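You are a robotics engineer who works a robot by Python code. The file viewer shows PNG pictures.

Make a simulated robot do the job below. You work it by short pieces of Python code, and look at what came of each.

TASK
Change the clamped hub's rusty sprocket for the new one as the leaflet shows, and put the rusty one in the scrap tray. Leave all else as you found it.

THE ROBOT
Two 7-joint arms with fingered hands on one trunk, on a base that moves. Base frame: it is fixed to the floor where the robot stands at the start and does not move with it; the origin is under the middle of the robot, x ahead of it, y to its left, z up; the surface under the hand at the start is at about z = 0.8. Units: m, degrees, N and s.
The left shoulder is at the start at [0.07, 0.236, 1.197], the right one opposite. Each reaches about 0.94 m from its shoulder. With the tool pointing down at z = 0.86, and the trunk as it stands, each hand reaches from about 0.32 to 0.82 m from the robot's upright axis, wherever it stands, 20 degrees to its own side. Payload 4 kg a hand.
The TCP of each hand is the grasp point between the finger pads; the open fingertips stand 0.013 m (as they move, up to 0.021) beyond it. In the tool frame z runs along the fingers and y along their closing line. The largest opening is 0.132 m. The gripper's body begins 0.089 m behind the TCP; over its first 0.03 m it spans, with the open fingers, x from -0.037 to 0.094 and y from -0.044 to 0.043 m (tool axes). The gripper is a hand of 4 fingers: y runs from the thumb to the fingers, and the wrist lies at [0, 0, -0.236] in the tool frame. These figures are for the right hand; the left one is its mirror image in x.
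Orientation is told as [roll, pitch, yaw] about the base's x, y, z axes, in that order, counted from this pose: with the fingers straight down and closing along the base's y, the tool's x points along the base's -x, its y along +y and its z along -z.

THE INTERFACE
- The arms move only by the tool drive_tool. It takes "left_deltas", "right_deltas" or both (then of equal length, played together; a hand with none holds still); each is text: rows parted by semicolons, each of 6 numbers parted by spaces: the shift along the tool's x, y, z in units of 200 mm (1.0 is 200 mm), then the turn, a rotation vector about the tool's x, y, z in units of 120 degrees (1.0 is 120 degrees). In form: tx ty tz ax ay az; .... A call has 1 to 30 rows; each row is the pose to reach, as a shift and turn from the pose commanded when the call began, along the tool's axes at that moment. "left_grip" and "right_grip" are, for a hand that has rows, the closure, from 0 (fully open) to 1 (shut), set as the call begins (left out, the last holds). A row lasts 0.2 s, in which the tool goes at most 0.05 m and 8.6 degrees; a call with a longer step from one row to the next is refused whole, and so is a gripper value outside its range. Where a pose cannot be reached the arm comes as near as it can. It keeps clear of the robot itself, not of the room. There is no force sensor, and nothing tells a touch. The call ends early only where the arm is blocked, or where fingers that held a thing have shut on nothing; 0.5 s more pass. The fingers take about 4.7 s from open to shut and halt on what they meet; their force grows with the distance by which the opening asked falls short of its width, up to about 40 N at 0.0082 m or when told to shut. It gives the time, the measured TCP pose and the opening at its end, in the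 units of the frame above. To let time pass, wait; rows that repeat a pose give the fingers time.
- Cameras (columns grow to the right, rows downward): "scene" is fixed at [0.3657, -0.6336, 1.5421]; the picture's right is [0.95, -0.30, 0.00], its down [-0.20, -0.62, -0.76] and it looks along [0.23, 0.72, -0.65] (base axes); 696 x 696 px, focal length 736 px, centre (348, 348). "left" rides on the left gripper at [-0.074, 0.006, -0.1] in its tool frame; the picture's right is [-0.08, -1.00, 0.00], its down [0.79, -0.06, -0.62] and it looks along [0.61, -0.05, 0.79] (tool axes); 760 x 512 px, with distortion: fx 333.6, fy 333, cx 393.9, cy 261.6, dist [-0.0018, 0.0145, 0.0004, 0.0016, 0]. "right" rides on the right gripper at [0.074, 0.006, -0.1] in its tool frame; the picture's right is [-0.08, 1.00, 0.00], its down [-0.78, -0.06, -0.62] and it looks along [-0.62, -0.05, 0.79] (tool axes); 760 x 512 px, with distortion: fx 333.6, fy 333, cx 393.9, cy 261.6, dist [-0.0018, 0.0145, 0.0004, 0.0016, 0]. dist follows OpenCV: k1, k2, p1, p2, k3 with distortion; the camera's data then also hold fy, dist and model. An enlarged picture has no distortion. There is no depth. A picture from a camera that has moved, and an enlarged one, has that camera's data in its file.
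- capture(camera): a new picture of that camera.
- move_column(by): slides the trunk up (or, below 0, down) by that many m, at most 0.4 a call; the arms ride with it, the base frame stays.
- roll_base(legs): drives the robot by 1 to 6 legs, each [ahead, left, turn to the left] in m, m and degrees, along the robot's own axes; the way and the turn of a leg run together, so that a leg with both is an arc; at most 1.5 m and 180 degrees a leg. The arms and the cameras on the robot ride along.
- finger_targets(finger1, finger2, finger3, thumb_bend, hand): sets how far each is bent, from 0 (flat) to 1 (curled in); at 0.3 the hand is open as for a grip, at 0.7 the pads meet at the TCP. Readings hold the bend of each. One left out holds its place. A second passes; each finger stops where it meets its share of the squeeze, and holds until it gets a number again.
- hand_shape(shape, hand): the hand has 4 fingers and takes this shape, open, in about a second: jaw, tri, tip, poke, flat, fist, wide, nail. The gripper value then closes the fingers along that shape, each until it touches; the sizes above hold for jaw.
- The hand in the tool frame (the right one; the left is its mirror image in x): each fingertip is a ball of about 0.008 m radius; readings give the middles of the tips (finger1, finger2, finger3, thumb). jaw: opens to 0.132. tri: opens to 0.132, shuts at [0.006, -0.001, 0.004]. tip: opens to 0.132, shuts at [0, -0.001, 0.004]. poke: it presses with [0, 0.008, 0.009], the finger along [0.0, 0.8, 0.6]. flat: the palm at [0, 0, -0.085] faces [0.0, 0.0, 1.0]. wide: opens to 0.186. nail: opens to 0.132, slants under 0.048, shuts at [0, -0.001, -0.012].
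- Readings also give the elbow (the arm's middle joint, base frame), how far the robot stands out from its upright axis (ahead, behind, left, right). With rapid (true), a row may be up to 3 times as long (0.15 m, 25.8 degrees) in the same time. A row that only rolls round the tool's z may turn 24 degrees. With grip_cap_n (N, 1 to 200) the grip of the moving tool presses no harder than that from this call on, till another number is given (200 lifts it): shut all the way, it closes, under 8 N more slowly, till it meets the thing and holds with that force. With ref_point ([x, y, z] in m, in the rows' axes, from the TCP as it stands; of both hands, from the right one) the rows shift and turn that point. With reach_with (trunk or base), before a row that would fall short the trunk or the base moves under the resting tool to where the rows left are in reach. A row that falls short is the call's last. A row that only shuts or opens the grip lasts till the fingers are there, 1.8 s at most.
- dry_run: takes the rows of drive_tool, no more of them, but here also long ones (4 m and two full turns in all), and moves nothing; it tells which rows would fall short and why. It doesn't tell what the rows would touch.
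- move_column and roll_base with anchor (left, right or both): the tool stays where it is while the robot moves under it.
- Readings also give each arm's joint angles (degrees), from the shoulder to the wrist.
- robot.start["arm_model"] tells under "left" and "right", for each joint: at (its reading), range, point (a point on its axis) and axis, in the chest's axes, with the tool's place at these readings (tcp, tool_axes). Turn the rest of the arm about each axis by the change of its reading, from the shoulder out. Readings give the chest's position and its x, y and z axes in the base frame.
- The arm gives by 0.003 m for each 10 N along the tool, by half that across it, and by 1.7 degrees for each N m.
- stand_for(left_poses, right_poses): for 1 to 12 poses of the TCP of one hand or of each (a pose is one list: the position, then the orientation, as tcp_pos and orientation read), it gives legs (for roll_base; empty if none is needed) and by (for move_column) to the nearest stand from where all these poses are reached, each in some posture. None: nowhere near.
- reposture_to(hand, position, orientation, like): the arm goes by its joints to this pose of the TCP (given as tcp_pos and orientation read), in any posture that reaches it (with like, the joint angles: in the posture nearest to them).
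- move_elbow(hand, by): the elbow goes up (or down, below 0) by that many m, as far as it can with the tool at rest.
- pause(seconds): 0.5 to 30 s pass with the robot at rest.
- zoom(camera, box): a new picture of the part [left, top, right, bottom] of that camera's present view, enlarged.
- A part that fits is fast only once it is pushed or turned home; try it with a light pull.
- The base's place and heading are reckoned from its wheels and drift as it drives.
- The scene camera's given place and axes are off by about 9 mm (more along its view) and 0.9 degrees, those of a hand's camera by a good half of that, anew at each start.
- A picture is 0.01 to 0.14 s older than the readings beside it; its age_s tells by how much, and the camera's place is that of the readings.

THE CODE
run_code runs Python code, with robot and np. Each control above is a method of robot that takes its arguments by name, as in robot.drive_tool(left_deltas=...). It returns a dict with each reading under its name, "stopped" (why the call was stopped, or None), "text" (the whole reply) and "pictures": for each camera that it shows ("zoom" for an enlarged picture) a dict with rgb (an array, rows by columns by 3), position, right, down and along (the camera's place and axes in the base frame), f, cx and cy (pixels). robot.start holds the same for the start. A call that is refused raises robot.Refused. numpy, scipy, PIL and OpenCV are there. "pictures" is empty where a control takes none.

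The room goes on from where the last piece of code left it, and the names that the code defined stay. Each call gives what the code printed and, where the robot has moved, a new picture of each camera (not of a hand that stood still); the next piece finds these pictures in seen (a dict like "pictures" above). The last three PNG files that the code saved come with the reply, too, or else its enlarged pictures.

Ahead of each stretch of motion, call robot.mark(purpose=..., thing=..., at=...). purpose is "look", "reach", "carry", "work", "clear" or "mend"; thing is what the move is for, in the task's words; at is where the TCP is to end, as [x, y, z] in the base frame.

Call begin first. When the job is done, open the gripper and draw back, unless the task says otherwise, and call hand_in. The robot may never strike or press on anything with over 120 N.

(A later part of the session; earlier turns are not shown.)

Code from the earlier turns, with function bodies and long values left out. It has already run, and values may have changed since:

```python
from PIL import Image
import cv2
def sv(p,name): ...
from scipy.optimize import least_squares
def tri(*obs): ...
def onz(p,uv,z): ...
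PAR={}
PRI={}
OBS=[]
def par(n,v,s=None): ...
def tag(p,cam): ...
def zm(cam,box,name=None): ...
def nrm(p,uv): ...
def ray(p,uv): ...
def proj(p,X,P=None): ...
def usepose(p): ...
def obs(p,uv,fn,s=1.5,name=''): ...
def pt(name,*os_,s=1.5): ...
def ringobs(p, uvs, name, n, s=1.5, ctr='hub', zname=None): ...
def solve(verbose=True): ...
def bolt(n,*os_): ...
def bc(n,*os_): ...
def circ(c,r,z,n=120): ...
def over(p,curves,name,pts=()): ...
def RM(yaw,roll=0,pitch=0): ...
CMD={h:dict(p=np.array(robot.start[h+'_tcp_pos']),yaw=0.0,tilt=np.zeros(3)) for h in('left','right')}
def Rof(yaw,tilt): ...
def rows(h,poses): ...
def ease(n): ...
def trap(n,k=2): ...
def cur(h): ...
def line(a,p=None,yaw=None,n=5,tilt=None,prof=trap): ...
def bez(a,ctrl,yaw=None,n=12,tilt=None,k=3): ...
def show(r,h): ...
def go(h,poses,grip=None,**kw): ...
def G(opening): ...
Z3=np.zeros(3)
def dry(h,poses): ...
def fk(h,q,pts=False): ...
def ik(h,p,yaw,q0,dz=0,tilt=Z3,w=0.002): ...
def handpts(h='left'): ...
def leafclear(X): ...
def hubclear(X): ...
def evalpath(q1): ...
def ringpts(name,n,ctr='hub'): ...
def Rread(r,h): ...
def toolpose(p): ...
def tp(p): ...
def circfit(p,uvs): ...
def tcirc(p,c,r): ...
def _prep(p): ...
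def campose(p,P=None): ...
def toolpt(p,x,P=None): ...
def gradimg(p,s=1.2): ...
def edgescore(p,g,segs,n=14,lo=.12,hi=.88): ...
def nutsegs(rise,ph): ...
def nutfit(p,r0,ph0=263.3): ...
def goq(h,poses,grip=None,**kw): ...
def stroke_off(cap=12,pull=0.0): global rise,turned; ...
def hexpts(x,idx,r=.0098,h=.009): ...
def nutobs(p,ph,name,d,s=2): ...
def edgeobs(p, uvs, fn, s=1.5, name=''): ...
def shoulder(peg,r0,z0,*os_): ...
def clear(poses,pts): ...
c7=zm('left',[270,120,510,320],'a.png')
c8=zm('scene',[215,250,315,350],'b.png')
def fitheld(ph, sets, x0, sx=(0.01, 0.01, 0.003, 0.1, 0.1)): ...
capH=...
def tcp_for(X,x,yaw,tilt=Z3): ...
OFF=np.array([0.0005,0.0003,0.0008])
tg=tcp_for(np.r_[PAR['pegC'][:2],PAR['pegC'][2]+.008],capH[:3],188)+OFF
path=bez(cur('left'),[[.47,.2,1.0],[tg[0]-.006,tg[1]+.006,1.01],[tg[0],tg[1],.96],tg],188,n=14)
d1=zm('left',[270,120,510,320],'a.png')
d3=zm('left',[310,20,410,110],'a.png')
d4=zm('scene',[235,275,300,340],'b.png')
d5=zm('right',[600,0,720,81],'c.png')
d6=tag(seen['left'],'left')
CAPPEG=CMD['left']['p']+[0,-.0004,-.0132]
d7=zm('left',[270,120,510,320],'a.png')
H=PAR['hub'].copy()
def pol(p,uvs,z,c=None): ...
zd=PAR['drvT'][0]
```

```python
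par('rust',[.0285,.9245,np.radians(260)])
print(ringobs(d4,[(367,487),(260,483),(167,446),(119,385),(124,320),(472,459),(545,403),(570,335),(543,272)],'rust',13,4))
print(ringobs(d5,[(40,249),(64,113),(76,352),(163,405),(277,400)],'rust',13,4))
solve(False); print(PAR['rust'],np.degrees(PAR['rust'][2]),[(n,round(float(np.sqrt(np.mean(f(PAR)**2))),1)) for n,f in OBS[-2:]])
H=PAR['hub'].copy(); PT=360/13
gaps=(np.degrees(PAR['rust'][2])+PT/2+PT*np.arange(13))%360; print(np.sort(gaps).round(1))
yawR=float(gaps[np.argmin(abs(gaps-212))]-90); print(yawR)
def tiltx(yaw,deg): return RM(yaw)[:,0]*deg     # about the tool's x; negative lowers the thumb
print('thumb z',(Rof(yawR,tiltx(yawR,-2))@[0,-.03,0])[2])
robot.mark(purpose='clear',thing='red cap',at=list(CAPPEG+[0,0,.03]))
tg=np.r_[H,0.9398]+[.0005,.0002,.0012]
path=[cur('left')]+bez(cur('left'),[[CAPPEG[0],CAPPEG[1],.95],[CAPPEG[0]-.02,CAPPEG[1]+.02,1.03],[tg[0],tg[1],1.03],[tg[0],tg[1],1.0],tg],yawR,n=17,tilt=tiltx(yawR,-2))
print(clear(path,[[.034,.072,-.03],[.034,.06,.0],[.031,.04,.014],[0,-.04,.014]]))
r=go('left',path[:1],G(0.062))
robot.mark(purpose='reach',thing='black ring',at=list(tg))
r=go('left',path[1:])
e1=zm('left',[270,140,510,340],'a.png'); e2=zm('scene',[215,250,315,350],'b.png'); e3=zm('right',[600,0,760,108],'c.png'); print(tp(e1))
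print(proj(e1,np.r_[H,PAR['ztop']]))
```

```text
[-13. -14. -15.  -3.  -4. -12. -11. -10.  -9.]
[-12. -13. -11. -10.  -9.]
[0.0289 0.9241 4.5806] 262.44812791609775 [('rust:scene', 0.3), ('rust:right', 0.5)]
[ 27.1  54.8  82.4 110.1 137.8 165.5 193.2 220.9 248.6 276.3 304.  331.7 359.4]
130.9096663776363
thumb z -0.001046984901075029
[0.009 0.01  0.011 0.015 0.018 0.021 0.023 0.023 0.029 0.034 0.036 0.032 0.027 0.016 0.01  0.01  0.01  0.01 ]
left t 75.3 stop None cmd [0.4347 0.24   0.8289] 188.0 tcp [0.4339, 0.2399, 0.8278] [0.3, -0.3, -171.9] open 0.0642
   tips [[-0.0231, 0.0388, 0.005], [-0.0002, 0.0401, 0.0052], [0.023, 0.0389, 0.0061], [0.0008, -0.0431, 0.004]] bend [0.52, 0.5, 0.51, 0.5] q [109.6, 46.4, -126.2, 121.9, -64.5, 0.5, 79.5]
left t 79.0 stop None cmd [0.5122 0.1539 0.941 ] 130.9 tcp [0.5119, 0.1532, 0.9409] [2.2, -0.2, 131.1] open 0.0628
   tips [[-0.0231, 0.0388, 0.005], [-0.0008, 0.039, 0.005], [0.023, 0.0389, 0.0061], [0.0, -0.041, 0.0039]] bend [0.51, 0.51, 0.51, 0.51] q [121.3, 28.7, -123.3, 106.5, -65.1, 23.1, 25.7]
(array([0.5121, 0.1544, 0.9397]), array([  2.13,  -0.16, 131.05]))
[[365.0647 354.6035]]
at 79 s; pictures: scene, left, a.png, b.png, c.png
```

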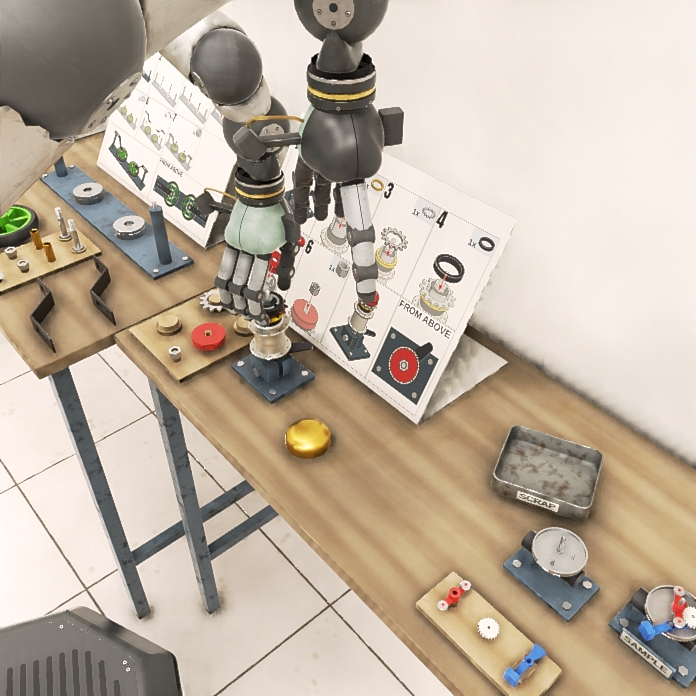

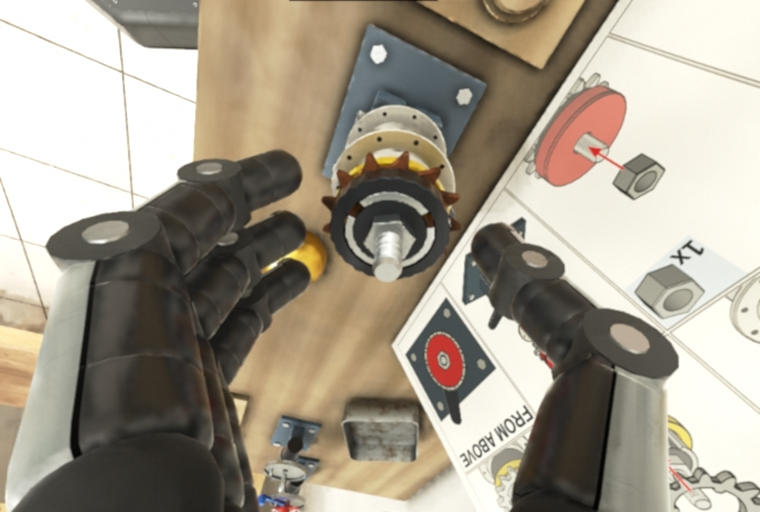

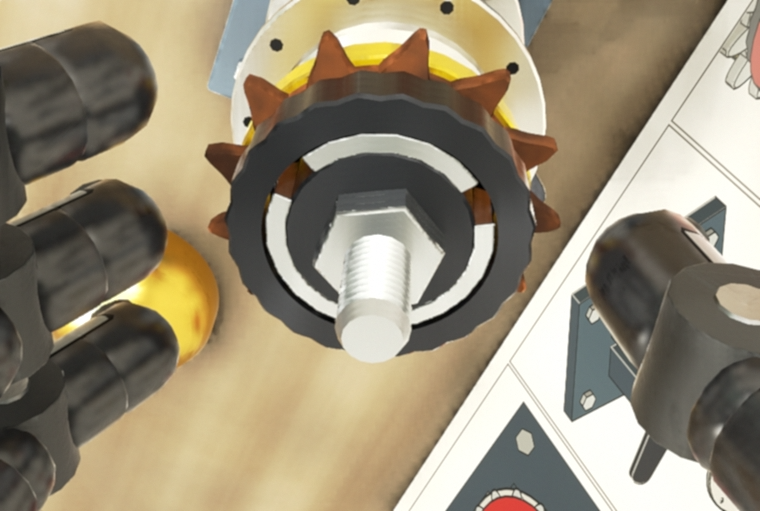

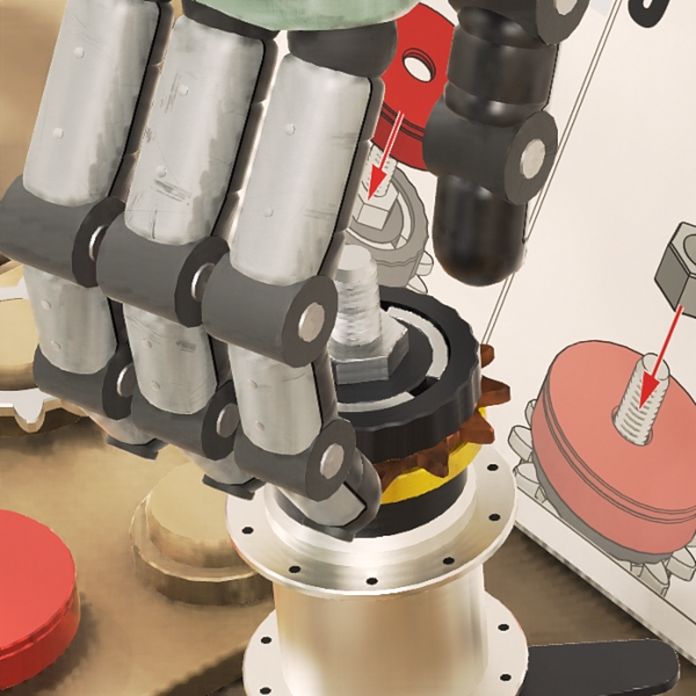

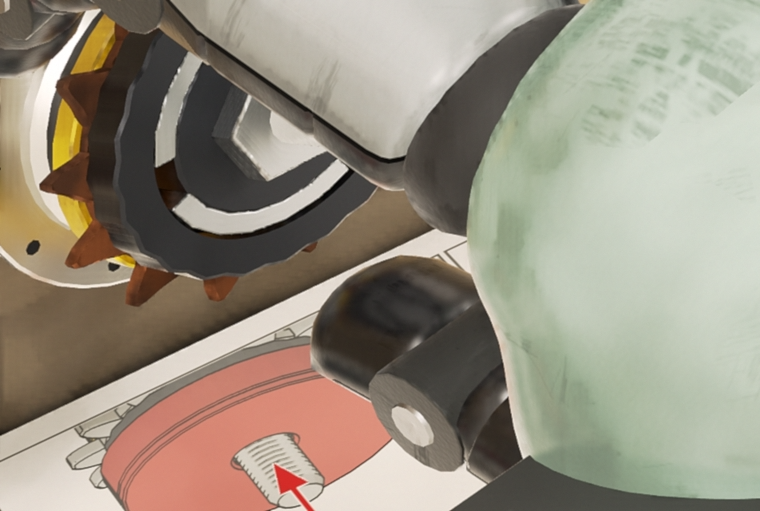

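```python
def solve_only(names,obs_):
    sl={};i=0
    for n in names: sl[n]=slice(i,i+len(PAR[n])); i+=len(PAR[n])
    def res(x):
        P=dict(PAR); P.update({n:x[sl[n]] for n in names})
        return np.concatenate([f(P) for _,f in obs_]+[(P[n]-PRI[n][0])/PRI[n][1] for n in names if n in PRI])
    s=least_squares(res,np.concatenate([PAR[n] for n in names]),x_scale=1e-3,loss='soft_l1',f_scale=2.0)
    sd=np.sqrt(np.diag(np.linalg.pinv(s.jac.T@s.jac)))
    for n in names: PAR[n]=s.x[sl[n]].copy(); print(n[:10],PAR[n],'+-',sd[sl[n]])
    print([(n,round(float(np.sqrt(np.mean(f(PAR)**2))),1)) for n,f in obs_])
def holes(p,name,maxd=0.0035):
    g=cv2.cvtColor(p['rgb'],cv2.COLOR_RGB2GRAY); o,R=campose(p); out=[]
    for X in ringpts(name,10):
        sc=p['f']/((X-o)@R[:,2]); q=proj(p,X)[0]; w=int(sc*(maxd+0.002))
        x0,y0=int(q[0])-w,int(q[1])-w
        if x0<0 or y0<0 or x0+2*w>g.shape[1] or y0+2*w>g.shape[0]: continue
        n,lab,st,ce=cv2.connectedComponentsWithStats((g[y0:y0+2*w,x0:x0+2*w]<95).astype(np.uint8))
        A=np.pi*(sc*0.0012)**2
        for k in range(1,n):
            x,y,ww,hh,a=st[k]
            if x>0 and y>0 and x+ww<2*w and y+hh<2*w and .55*A<a<1.7*A and a>.62*ww*hh and np.hypot(*(ce[k]-w))<sc*maxd: out.append((ce[k][0]+x0+.5,ce[k][1]+y0+.5))
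    return out
def boltsauto(p):
    hsv=p['rgb'].astype(int); o,R=campose(p); out=[]
    for nme in('bNL','bFL','bNR','bFR'):
        X=np.r_[PAR[nme],PAR['zbolt']]; sc=p['f']/((X-o)@R[:,2]); q=proj(p,X)[0]; w=int(sc*0.009); x0,y0=int(q[0])-w,int(q[1])-w
        if sc<0 or x0<0 or y0<0 or x0+2*w>hsv.shape[1] or y0+2*w>hsv.shape[0]: continue
        n,lab,st,ce=cv2.connectedComponentsWithStats((hsv[y0:y0+2*w,x0:x0+2*w,0]>175).astype(np.uint8)); A=2.6*(sc*.0048)**2
        for k in range(1,n):
            x,y,ww,hh,a=st[k]
            if x>0 and y>0 and x+ww<2*w and y+hh<2*w and .75*A<a<1.6*A and a>.62*ww*hh: out.append((nme,(ce[k][0]+x0+.5,ce[k][1]+y0+.5)))
    return out
def hubauto(p):
    for nme in('upf','lof'):
        u=holes(p,nme); print(nme,np.round(u).tolist(),end=' ')
        if u: ringobs(p,u,nme,10,1.0)
    for nme,uv in boltsauto(p): bolt(nme,(p,uv)); print(nme,np.round(uv),end=' ')
    print()
POSE_S=[.003,.003,.009,.001,.001,.0008]
e4=zm('left',[290,20,490,180],'a.png'); k=len(OBS); hubauto(e4)
obs(e1,(371,339),lambda P:np.r_[P['hub'],P['ztop']],2,'axle'); ringobs(e1,[(336,211),(405,207),(444,255),(313,262)],'lockT',6,2)
solve_only([e1['pid']],OBS[k:]); print(toolpt(e1,[0,0,0])-np.r_[H,0])
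print(pol(e1,[(301,157),(313,171),(273,192),(291,201),(478,182),(462,192),(496,224),(476,225)],zd))
```

```text
upf [[464.0, 392.0], [346.0, 380.0], [250.0, 439.0]] lof [[526.0, 374.0], [458.0, 309.0], [363.0, 299.0], [284.0, 350.0], [250.0, 439.0]] bNL [343. 107.] bFL [617. 244.] 
pose_left_ [ 0.0002 -0.0001  0.0016  0.0008 -0.0021  0.0008] +- [0.0016 0.0015 0.003  0.0001 0.0002 0.0004]
[('upf:left', 0.4), ('lof:left', 1.9), ('bNL:left', 0.6), ('bFL:left', 0.4), ('axle:left', 0.4), ('lockT:left', 0.8)]
[ 0.0012 -0.0013  0.9406]
(array([175.1, 175.7, 199.1, 199.8,  80.6,  80.2,  55.3,  56.4]), array([0.0175, 0.0148, 0.0174, 0.0145, 0.0174, 0.0146, 0.0176, 0.0146]))
at 79 s; pictures: a.png
```

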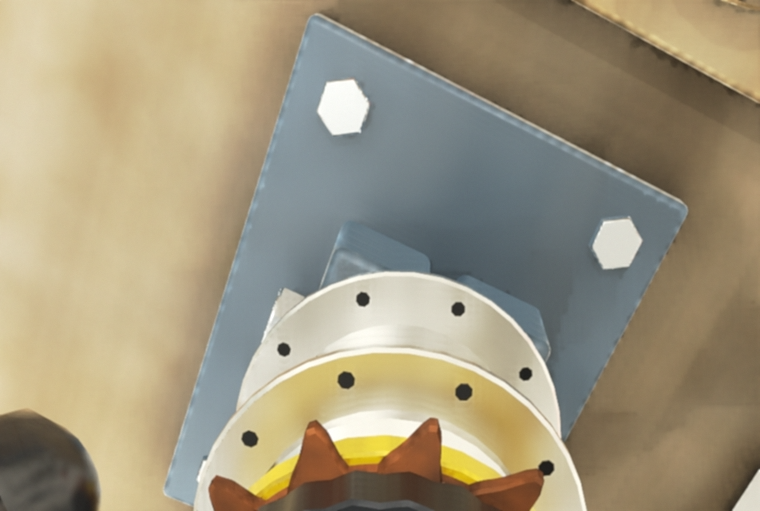

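```python
del OBS[k+1]
def hubauto(p):
    u0=[]
    for nme in('upf','lof'):
        u=[q for q in holes(p,nme) if all(np.hypot(q[0]-a[0],q[1]-a[1])>5 for a in u0)]; u0=u; print(nme,len(u),end=' ')
        if u: ringobs(p,u,nme,10,1.0)
    for nme,uv in boltsauto(p): bolt(nme,(p,uv)); print(nme,end=' ')
    print()
def athub(cam='left',box=[290,20,490,180]):
    p=zm(cam,box); k=len(OBS); hubauto(p); solve_only([p['pid']],OBS[k:]); t=toolpt(p,[0,0,0]); print('tcp-hub',t-np.r_[H,0],'true-cmd',t-CMD[cam]['p']); return p,k
RING0=CMD['left']['p']+[-.0014,.0011,-.0008]
robot.mark(purpose='reach',thing='black ring',at=list(RING0))
r=go('left',line(cur('left'),RING0,n=2),G(0.057))
r=go('left',[cur('left')],1.0,grip_cap_n=12)
e5=zm('left',[270,140,510,340],'a.png'); e6=zm('scene',[215,250,315,350],'b.png'); e7=zm('right',[600,0,760,108],'c.png'); print(tp(e5)); _=athub()
```

```text
left t 79.7 stop None cmd [0.5108 0.155  0.9402] 130.9 tcp [0.5113, 0.1545, 0.9402] [2.2, -0.1, 131.0] open 0.0581
   tips [[-0.0227, 0.0372, 0.0044], [-0.0008, 0.0369, 0.0051], [0.0222, 0.0375, 0.0064], [-0.0001, -0.0392, 0.0031]] bend [0.52, 0.52, 0.53, 0.52] q [121.3, 29.0, -123.3, 107.0, -65.1, 22.9, 25.9]
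left t 82.8 stop None cmd [0.5108 0.155  0.9402] 130.9 tcp [0.5099, 0.1546, 0.94] [2.3, -0.2, 131.1] open 0.0312
   tips [[-0.0229, 0.0114, 0.0064], [0.001, 0.0271, 0.0046], [0.0228, 0.0172, 0.0049], [0.0002, -0.031, 0.0033]] bend [0.67, 0.59, 0.64, 0.57] q [121.3, 29.0, -123.3, 107.0, -65.1, 23.0, 25.8]
(array([0.509 , 0.1537, 0.9404]), array([  2.24,  -0.07, 131.  ]))
upf 2 lof 4 bNL bFL 
pose_left_ [-0.0006  0.0001 -0.0001  0.0009 -0.0002 -0.0001] +- [0.0018 0.0018 0.0034 0.0002 0.0002 0.0005]
[('upf:left', 0.1), ('lof:left', 0.2), ('bNL:left', 0.5), ('bFL:left', 0.3)]
tcp-hub [-0.0018 -0.0001  0.9403] true-cmd [-0.0009 -0.0014  0.0001]
at 83 s; pictures: scene, left, a.png, b.png, c.png
```

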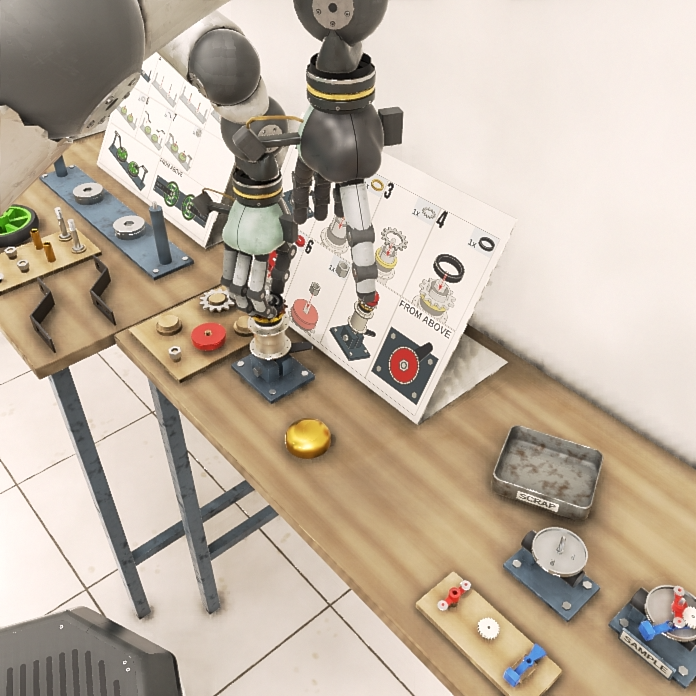

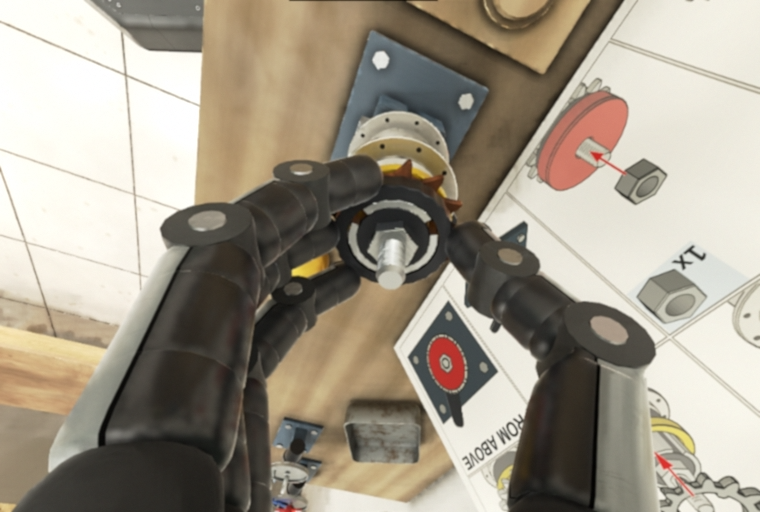

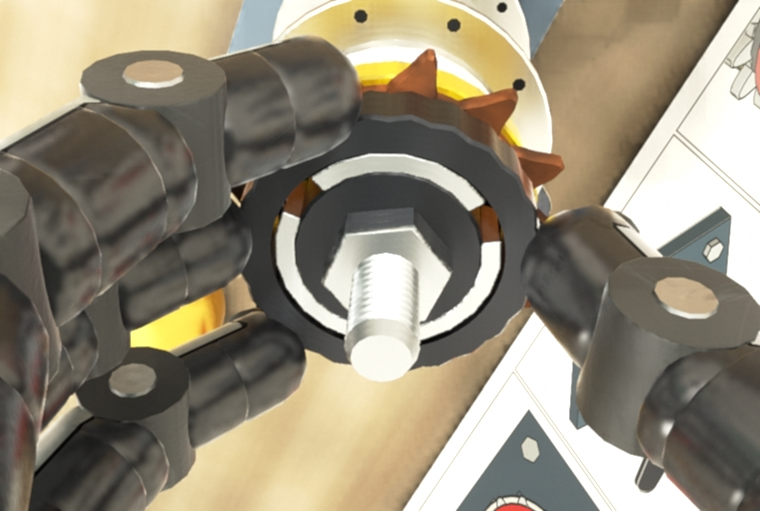

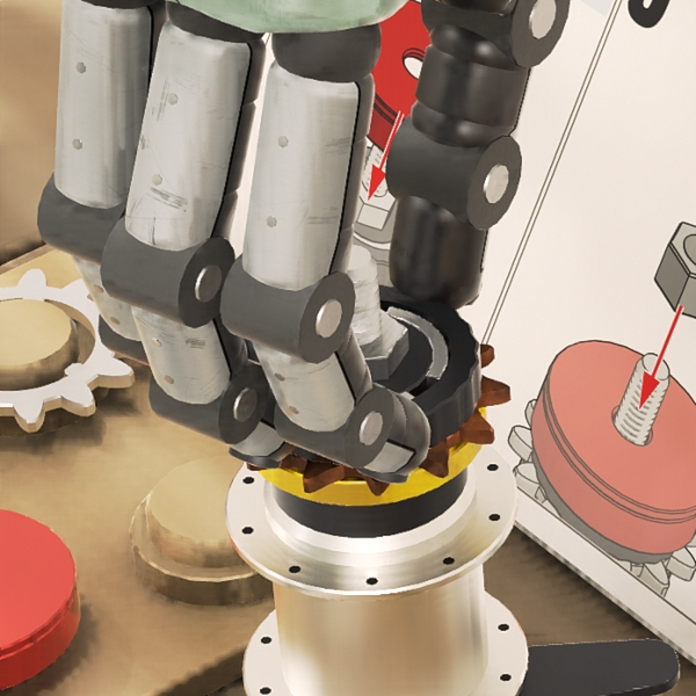

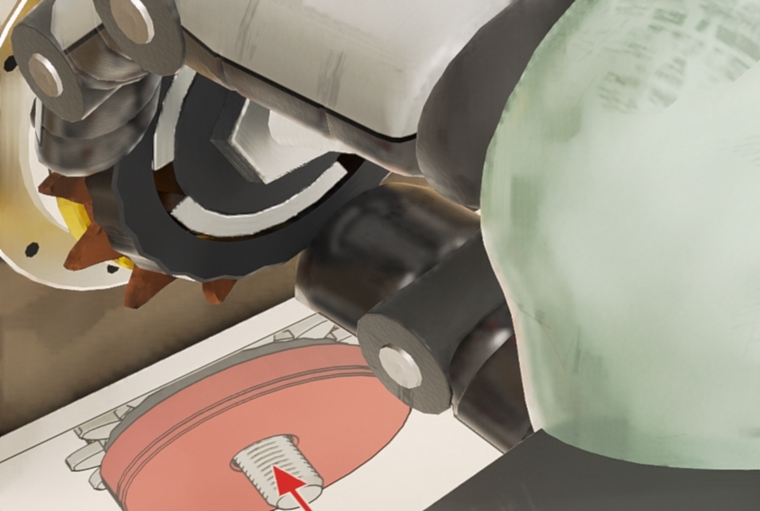

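```python
p=RING0+[0.0003,0,.043]
robot.mark(purpose='carry',thing='black ring',at=list(p))
a=cur('left'); r=go('left',[(a[0]+(p-a[0])*s,a[1],a[2]) for s in(.03,.09,.18,.3,.46,.65,.82,.94,1)])
f1=zm('left',[270,120,510,320],'a.png'); f2=zm('scene',[215,250,315,350],'b.png'); f3=zm('right',[600,0,760,108],'c.png'); print(tp(f1))
```

```text
left t 84.5 stop stopped in row 7 (left hand): the held thing left the tool; the commanded pose is now the measured one cmd [0.5111 0.155  0.9832] 130.9 tcp [0.5104, 0.1539, 0.9691] [2.2, -0.1, 131.0] open 0.0129
   tips [[-0.0229, 0.0037, 0.0054], [0.0, 0.0175, 0.0054], [0.0236, 0.0094, 0.0044], [-0.0002, -0.0207, 0.0031]] bend [0.72, 0.64, 0.69, 0.63] q [124.2, 29.3, -121.7, 106.7, -67.6, 26.2, 25.1]
time: 84.5
left_tcp_pos: [0.5104, 0.1539, 0.9691]
left_orientation: [2.2, -0.1, 131.0]
left_opening: 0.0129
left_shape: jaw
left_bend: [0.72, 0.64, 0.69, 0.63]
left_fingertips: [[-0.0229, 0.0037, 0.0054], [0.0, 0.0175, 0.0054], [0.0236, 0.0094, 0.0044], [-0.0002, -0.0207, 0.0031]]
left_joint angles: [124.2, 29.3, -121.7, 106.7, -67.6, 26.2, 25.1]
left_elbow: [0.338, 0.3838, 1.3634]
right_tcp_pos: [0.5581, -0.0324, 1.1301]
right_orientation: [-0.1, 0.2, 0.1]
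right_opening: 0.1317
right_shape: jaw
right_bend: [0.3, 0.3, 0.3, 0.3]
right_fingertips: [[0.023, 0.0737, 0.0043], [0.0004, 0.0743, 0.0052], [-0.022, 0.0732, 0.0046], [0.001, -0.075, 0.0048]]
right_joint angles: [132.4, 4.4, -115.5, 74.2, -83.5, 46.0, 62.6]
right_elbow: [0.3352, -0.2345, 1.4241]
left joints allow a turn about the tool's z of: [200.0, -150.0]
trunk travel left (down, up): [-0.677, 0.263]
robot x, y, heading: [0.0002, 0.0007, 0.1]
stands out: [0.613, 0.288, 0.461, 0.312]
chest position: [0.0042, 0.0001, 1.198]
chest axes: [[1.0, 0.0, -0.0038], [0.0, 1.0, -0.0006], [0.0038, 0.0006, 1.0]]
stopped in row 7 (left hand): the held thing left the tool; the commanded pose is now the measured one
(array([0.5115, 0.155 , 0.9699]), array([  2.21,  -0.04, 130.94]))
at 85 s; pictures: scene, left, a.png, b.png, c.png
```

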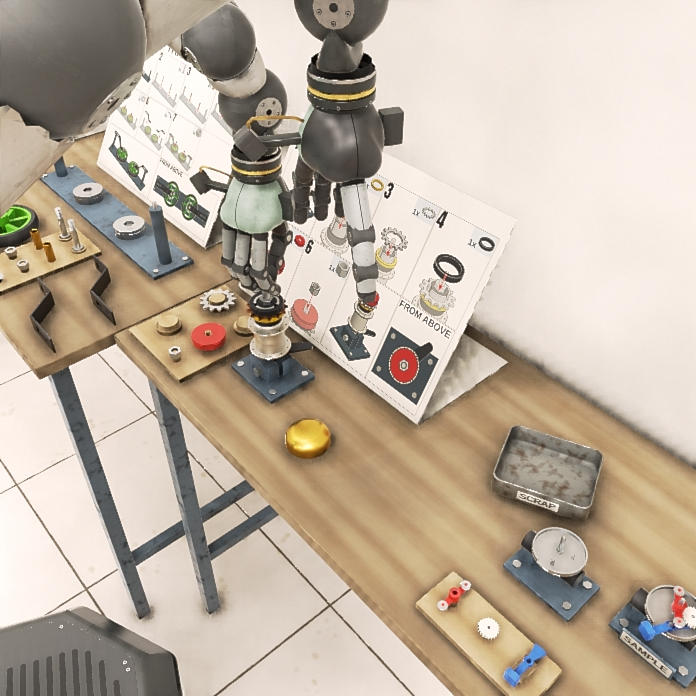

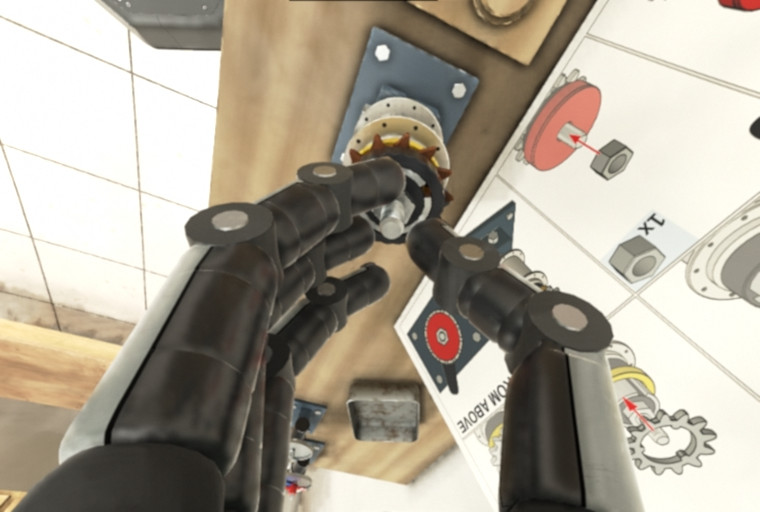

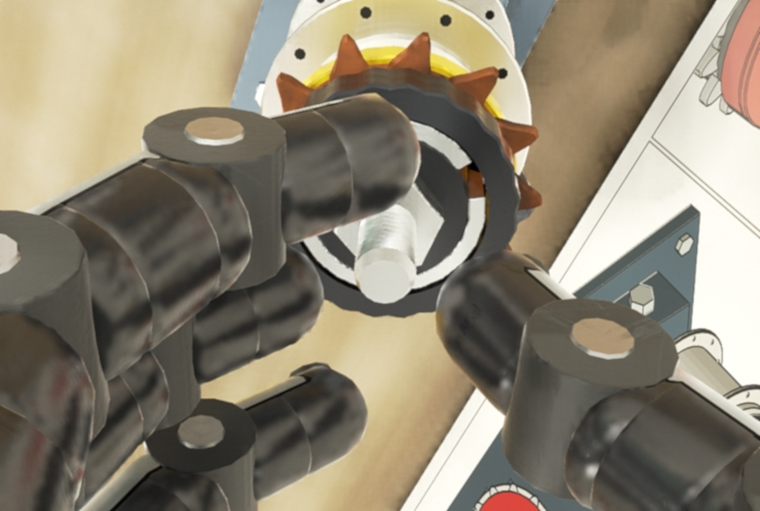

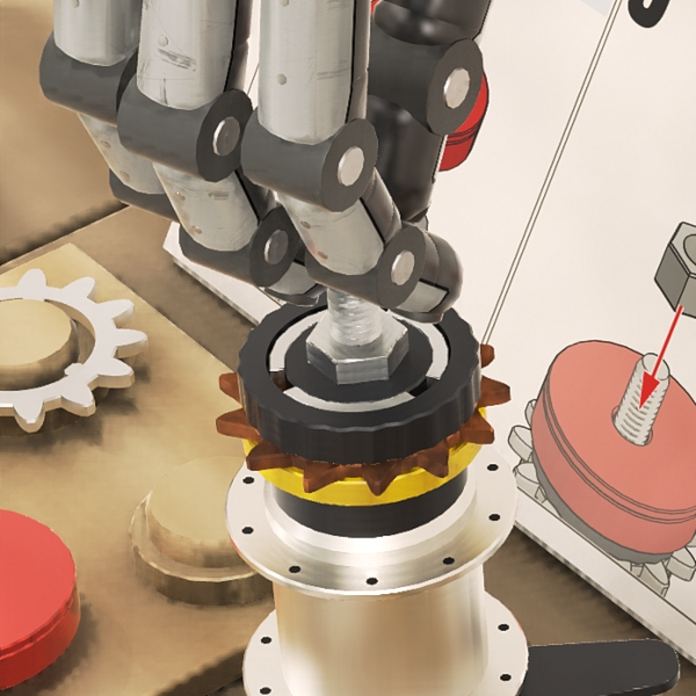

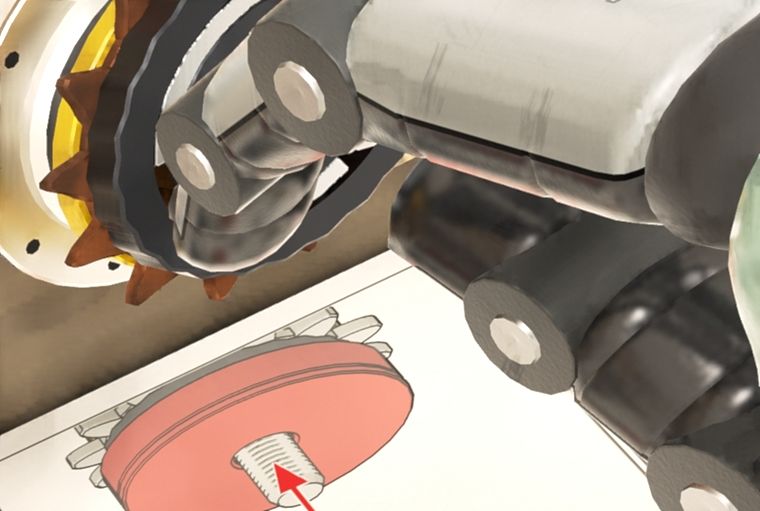

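```python
f4=zm('scene',[235,275,300,340],'a.png')
df=np.abs(f4['rgb'].astype(int)-d4['rgb'].astype(int)); Image.fromarray(np.clip(df*5,0,255).astype(np.uint8)).save('b.png')
df=np.abs(e6['rgb'].astype(int)-e2['rgb'].astype(int)); Image.fromarray(np.clip(df*5,0,255).astype(np.uint8)[250:550,250:550]).resize((700,700)).save('c.png')
```

```text
at 85 s; pictures: a.png, b.png, c.png
```

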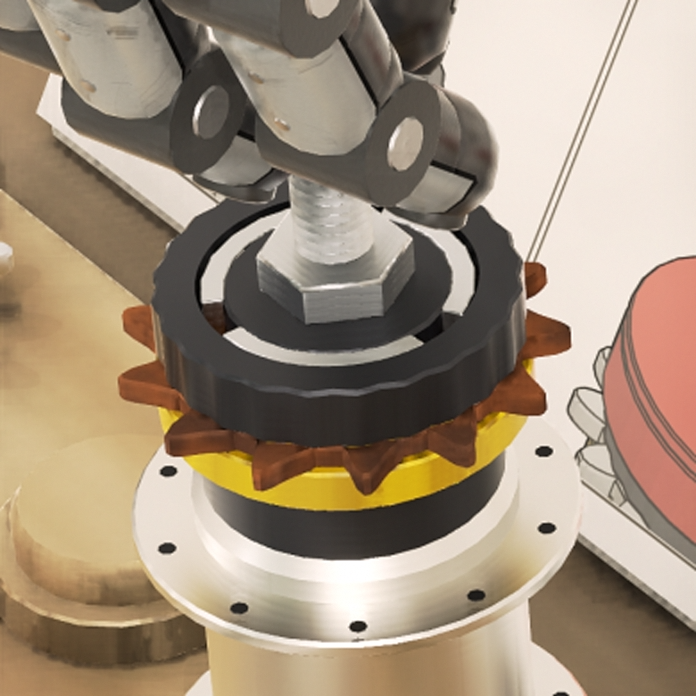

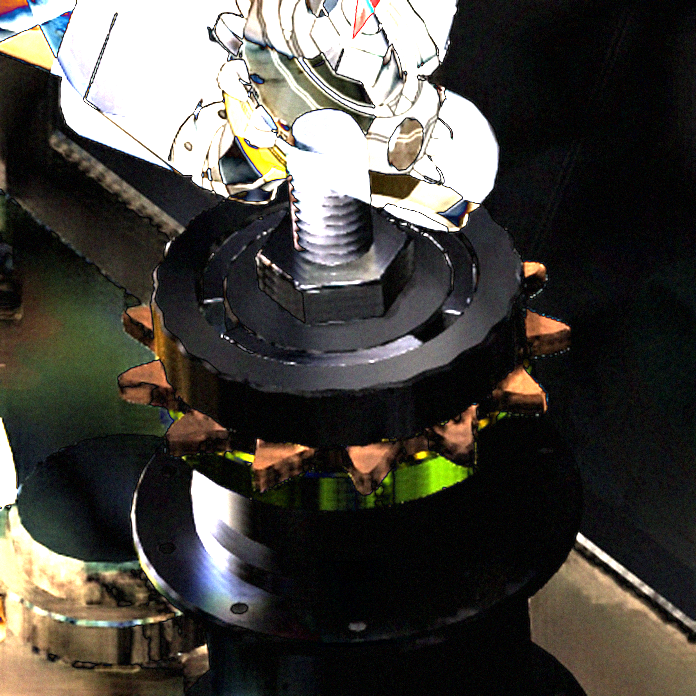

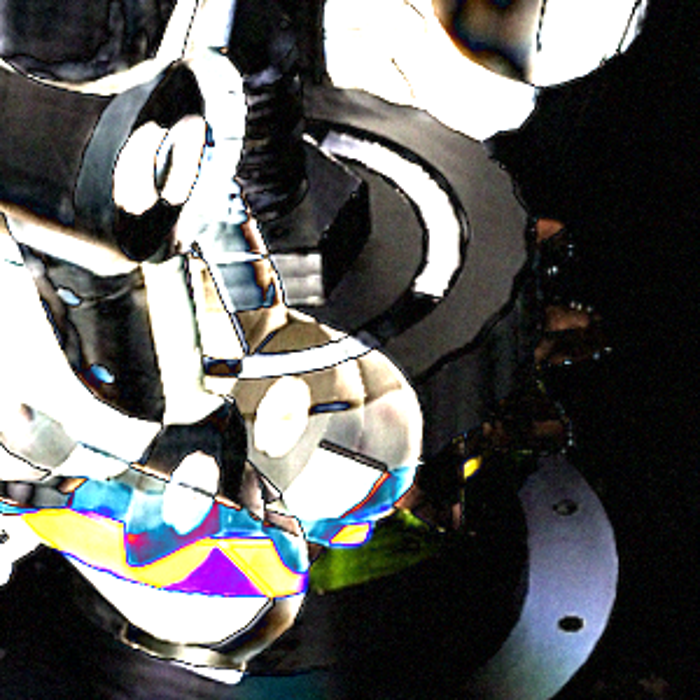

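```python
CMD['left']['p']=np.array([0.511,0.1545,0.9697])
p_,k=athub()
tnow=toolpt(p_,[0,0,0]); CMD['left']['p']=tnow+[0.0003,0.0005,0.0004]
RING0=np.r_[H,0.9403]+[0.0003,0.0005,0.0006]
robot.mark(purpose='mend',thing='black ring: grip again to turn it',at=list(RING0))
r=go('left',[cur('left')]+line(cur('left'),RING0,n=5,tilt=Z3),G(0.060))
p_,k=athub(); e=np.r_[H,0.9403]-toolpt(p_,[0,0,0]); print(e)
RING0=RING0+e*0.8
r=go('left',line(cur('left'),RING0,n=1)*2,1.0,grip_cap_n=20)
g0=zm('left',[270,140,510,340],'c.png'); g0s=zm('scene',[215,250,315,350])
robot.mark(purpose='work',thing='black ring: unscrew',at=list(RING0))
r=go('left',line(cur('left'),RING0,CMD['left']['yaw']+22,n=5))
g1=zm('left',[270,140,510,340],'a.png'); g2=zm('scene',[215,250,315,350],'b.png'); _=athub()
```

```text
upf 3 lof 4 bNL bFL 
pose_left_ [-0.0007  0.0001  0.0008 -0.0004 -0.0013  0.0003] +- [0.0019 0.0018 0.0034 0.0002 0.0003 0.0006]
[('upf:left', 0.2), ('lof:left', 0.2), ('bNL:left', 0.4), ('bFL:left', 0.2)]
tcp-hub [-0.0007 -0.      0.9701] true-cmd [ 0.     -0.0008  0.0004]
left t 87.5 stop None cmd [0.512  0.1542 0.9409] 130.9 tcp [0.5109, 0.1542, 0.942] [0.1, 0.1, 131.0] open 0.0594
   tips [[-0.0227, 0.0368, 0.0058], [0.0004, 0.0376, 0.0058], [0.023, 0.0369, 0.0055], [-0.0002, -0.0404, 0.004]] bend [0.52, 0.52, 0.52, 0.52] q [121.3, 28.7, -122.5, 108.0, -66.2, 20.8, 26.9]
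upf 3 lof 4 bNL bFL 
pose_left_ [-0.0021 -0.001  -0.0014  0.0008 -0.0006 -0.0002] +- [0.0018 0.0017 0.0031 0.0002 0.0002 0.0005]
[('upf:left', 0.1), ('lof:left', 0.1), ('bNL:left', 0.4), ('bFL:left', 0.3)]
tcp-hub [-0.0001 -0.0001  0.9411] true-cmd [-0.0004 -0.0006  0.0002]
[ 0.0001  0.0001 -0.0008]
left t 90.5 stop None cmd [0.5121 0.1543 0.9402] 130.9 tcp [0.5096, 0.1544, 0.9417] [0.1, 0.1, 131.0] open 0.0319
   tips [[-0.0233, 0.013, 0.0066], [0.0001, 0.0284, 0.0051], [0.0226, 0.0188, 0.0048], [-0.0001, -0.0308, 0.0043]] bend [0.67, 0.58, 0.63, 0.57] q [121.2, 28.7, -122.5, 108.0, -66.2, 20.9, 26.9]
left t 91.9 stop None cmd [0.5121 0.1543 0.9402] 152.9 tcp [0.5093, 0.1542, 0.9423] [0.1, 0.0, 152.8] open 0.0313
   tips [[-0.0225, 0.0117, 0.0068], [0.0001, 0.0284, 0.0051], [0.0226, 0.0188, 0.0048], [-0.0001, -0.0308, 0.0043]] bend [0.67, 0.58, 0.63, 0.58] q [119.9, 29.5, -120.4, 107.9, -68.0, 20.0, 48.2]
upf 3 lof 4 bNL bFL bNR 
pose_left_ [ 0.0029  0.0053 -0.0049 -0.0001 -0.0002  0.    ] +- [0.0016 0.0018 0.0027 0.0002 0.0001 0.0004]
[('upf:left', 0.3), ('lof:left', 0.3), ('bNL:left', 0.4), ('bFL:left', 0.4), ('bNR:left', 0.5)]
tcp-hub [-0.0016 -0.0002  0.9413] true-cmd [-0.0019 -0.0008  0.0011]
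at 92 s; pictures: scene, left, c.png, a.png, b.png
```

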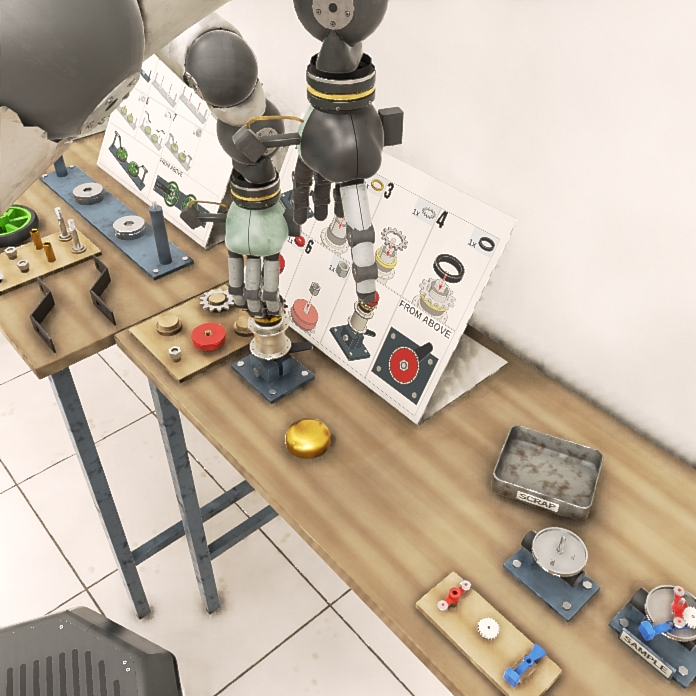

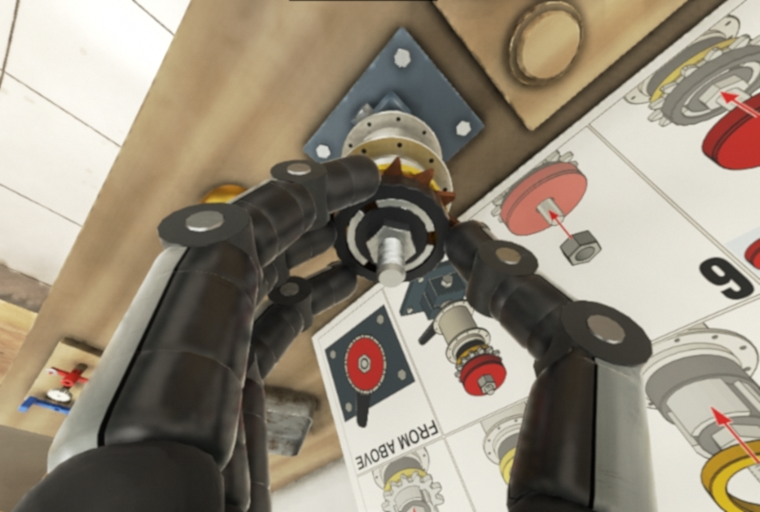

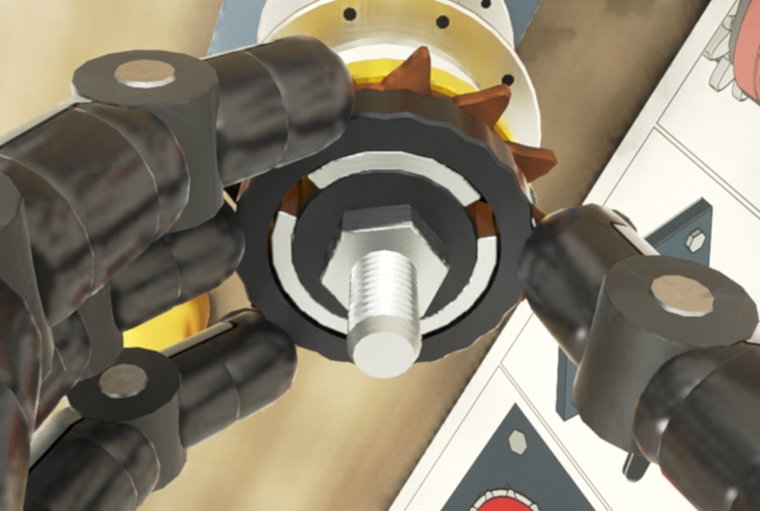

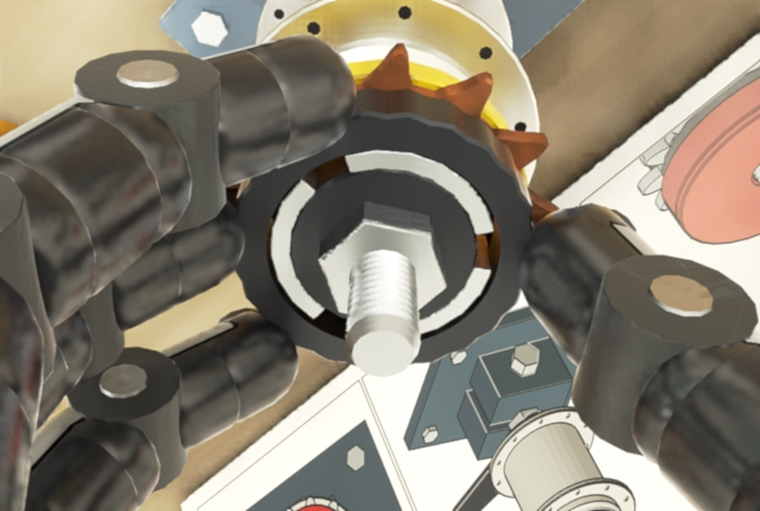

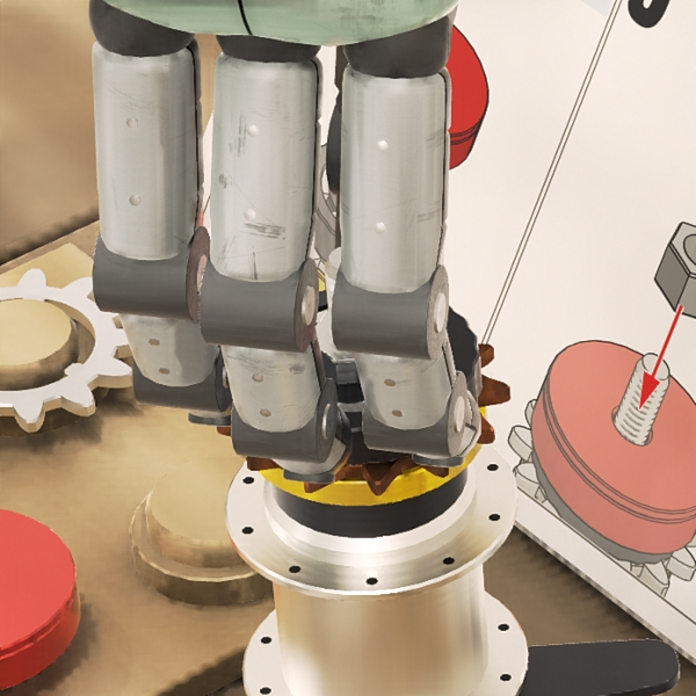

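```python
BIAS=np.array([0.0004,0.0005,0.0])     # commanded minus true, at the hub
def spin(xc,z1,yaw1,n,c=None,k=2):
    # roll about the hub's axis, which lies at xc in the tool frame; blends from the present command
    a=cur('left'); c=H if c is None else c; out=[]
    base=lambda y,z: np.r_[c,z]+BIAS-RM(y)@np.r_[xc,0]
    e0=a[0]-base(a[1],a[0][2])
    for i,s in enumerate(trap(n,k)):
        y=a[1]+(yaw1-a[1])*s; out.append((base(y,a[0][2]+(z1-a[0][2])*s)+e0*max(0,1-(i+1)/3),y,Z3))
    return out
XR=np.array([.0011,-.0008])
r=go('left',spin(XR,0.9408,265,7))
g3=zm('left',[270,140,510,340],'a.png'); g4=zm('scene',[235,275,300,340],'b.png'); _=athub()
def arcsegs(rad,z,a0,a1,n=6,c=None):
    c=H if c is None else c; a=np.radians(np.linspace(a0,a1,n+1)); V=np.c_[c[0]+rad*np.cos(a),c[1]+rad*np.sin(a),np.full(n+1,z)]; return list(zip(V[:-1],V[1:]))
def ringprof(p):
    g=gradimg(p); zs=np.arange(-.001,.008,.0001)
    sc=np.array([edgescore(p,g,arcsegs(PAR['ringI'][0],PAR['ringT'][0]+z,225,290,10),n=3) for z in zs]); return zs,sc
for p in(d4,f4,g4):
    zs,sc=ringprof(p); print([(round(zs[i]*1000,1),round(sc[i],1)) for i in range(1,len(zs)-1) if sc[i]>sc[i-1] and sc[i]>sc[i+1] and sc[i]>25])
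```

```text
left t 93.6 stop None cmd [0.5128 0.153  0.9408] 265.0 tcp [0.5129, 0.1512, 0.9415] [0.0, -0.4, -94.6] open 0.0309
   tips [[-0.0225, 0.0117, 0.0068], [-0.0001, 0.0268, 0.0055], [0.0226, 0.0188, 0.0048], [-0.0001, -0.0308, 0.0043]] bend [0.67, 0.58, 0.64, 0.58] q [116.1, 30.8, -115.1, 106.8, -72.5, 18.0, 159.2]
upf 3 lof 4 bNR bFR 
pose_left_ [-0.     -0.     -0.0172  0.0003 -0.      0.0004] +- [0.0018 0.0017 0.0033 0.0001 0.0002 0.0005]
[('upf:left', 0.3), ('lof:left', 0.2), ('bNR:left', 0.2), ('bFR:left', 0.0)]
tcp-hub [ 0.001  -0.001   0.9415] true-cmd [-0.0001 -0.0004  0.0007]
[(np.float64(0.1), np.float64(80.2)), (np.float64(2.3), np.float64(68.1)), (np.float64(7.1), np.float64(28.3))]
[(np.float64(0.1), np.float64(77.7)), (np.float64(2.3), np.float64(65.2)), (np.float64(7.1), np.float64(29.3))]
[(np.float64(0.5), np.float64(76.5)), (np.float64(2.3), np.float64(68.7)), (np.float64(7.1), np.float64(27.9))]
at 94 s; pictures: scene, left, a.png, b.png
```

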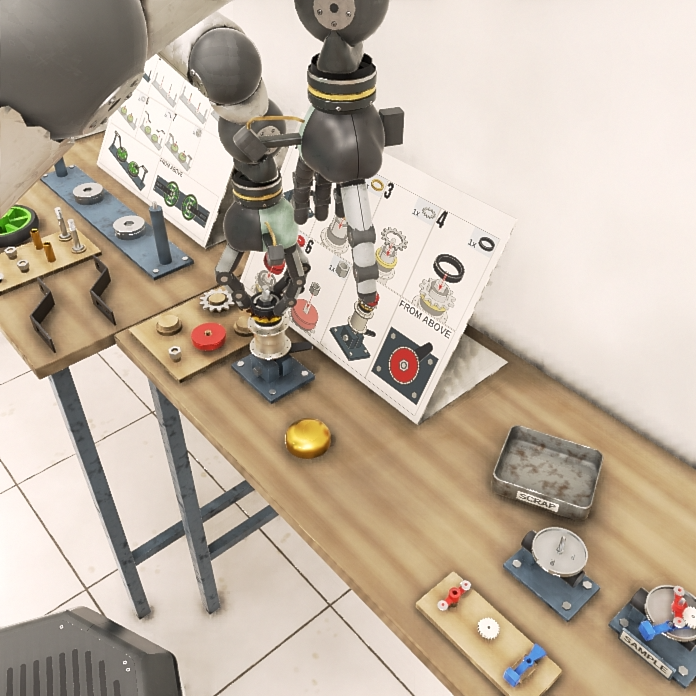

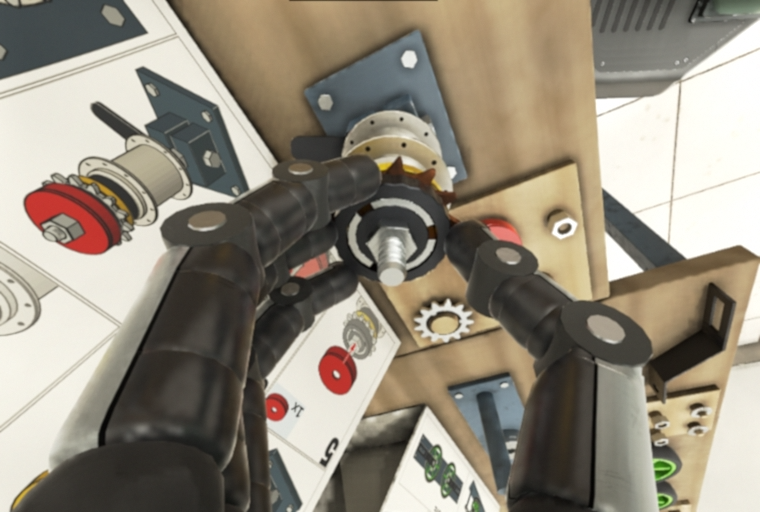

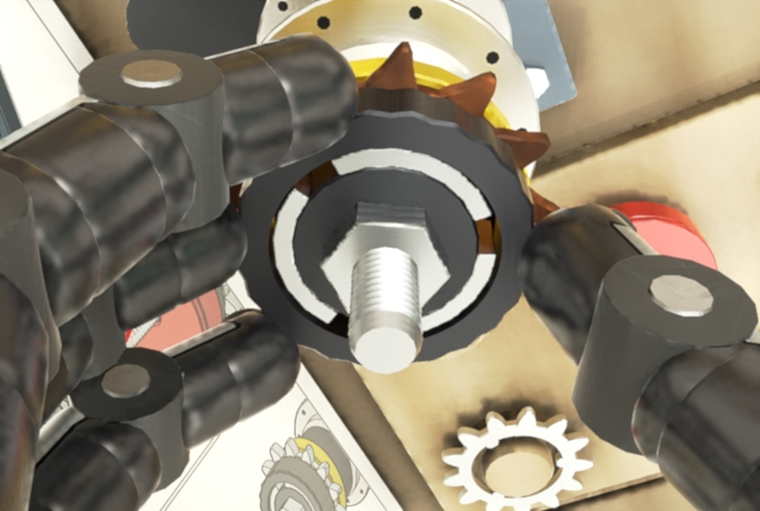

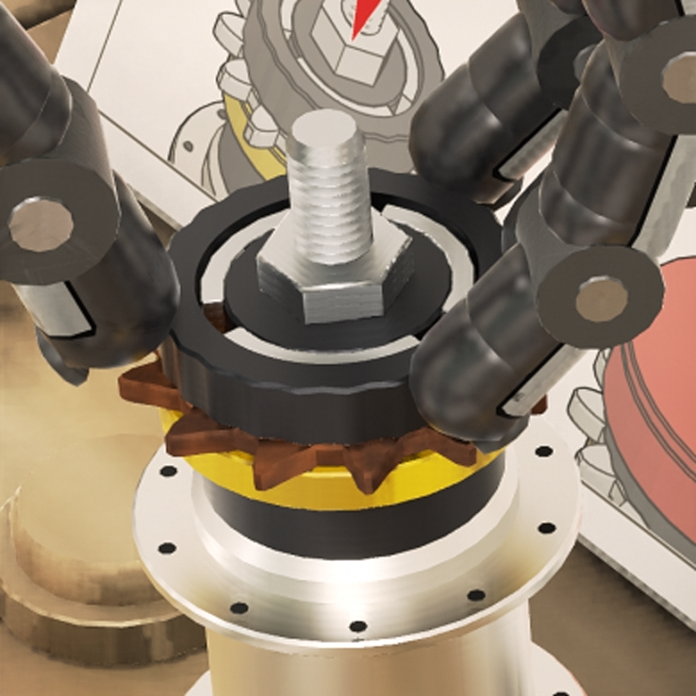

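```python
rrise=0.0004; rturn=134
def ringrise(p):
    g=gradimg(p); zs=np.arange(-.001,.009,.0001); out=[]
    for segs in (lambda z:arcsegs(PAR['ringI'][0],PAR['ringT'][0]+z,225,290,10),lambda z:arcsegs(.0232,PAR['ringT'][0]+z,98,125,8)+arcsegs(.0232,PAR['ringT'][0]+z,52,66,4)):
        sc=np.array([edgescore(p,g,segs(z),n=3) for z in zs])
        out.append([(round(float(zs[i]*1000),1),round(float(sc[i]))) for i in range(1,len(zs)-1) if sc[i]>sc[i-1] and sc[i]>sc[i+1] and sc[i]>.55*sc.max()])
    return out
print(ringrise(d4),ringrise(g4))
def ring_off(cap=14,pull=0.0):
    global rrise,rturn
    z=0.9403+max(0,rrise-0.0015)
    robot.mark(purpose='reach',thing='black ring: new hold for the next turn',at=[H[0],H[1],z])
    goq('left',[cur('left')]+spin(XR,z,-50,16),G(0.054))
    robot.mark(purpose='work',thing='black ring: unscrew',at=[H[0],H[1],z+.0009])
    r=goq('left',[cur('left')]+spin(XR,z+.0009+pull,265,16),1.0,grip_cap_n=cap)
    rturn+=315; rrise+=.00092; show(r,'left')
    p=zm('scene',[235,275,300,340],'b.png'); print(rturn,round(rrise*1000,1),ringrise(p)); return p
g5=ring_off(); g6=zm('left',[270,140,510,340],'a.png')
```

```text
[[(0.1, 80), (2.3, 68)], [(-0.2, 64), (8.8, 38)]] [[(0.5, 77), (2.3, 69)], [(0.2, 71)]]
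left t 103.9 stop None cmd [0.5128 0.153  0.9412] 265.0 tcp [0.5126, 0.1533, 0.9463] [-0.2, -0.1, -94.5] open 0.0256
   tips [[-0.023, 0.0119, 0.0057], [0.001, 0.0241, 0.0047], [0.0234, 0.0147, 0.0052], [0.0001, -0.0225, 0.0021]] bend [0.68, 0.6, 0.66, 0.61] q [117.4, 30.1, -116.3, 106.5, -72.1, 19.1, 159.5]
449 1.3 [[(1.4, 76), (2.3, 69)], [(1.1, 47), (7.7, 26), (8.4, 29), (8.7, 28)]]
at 104 s; pictures: scene, left, b.png, a.png
```

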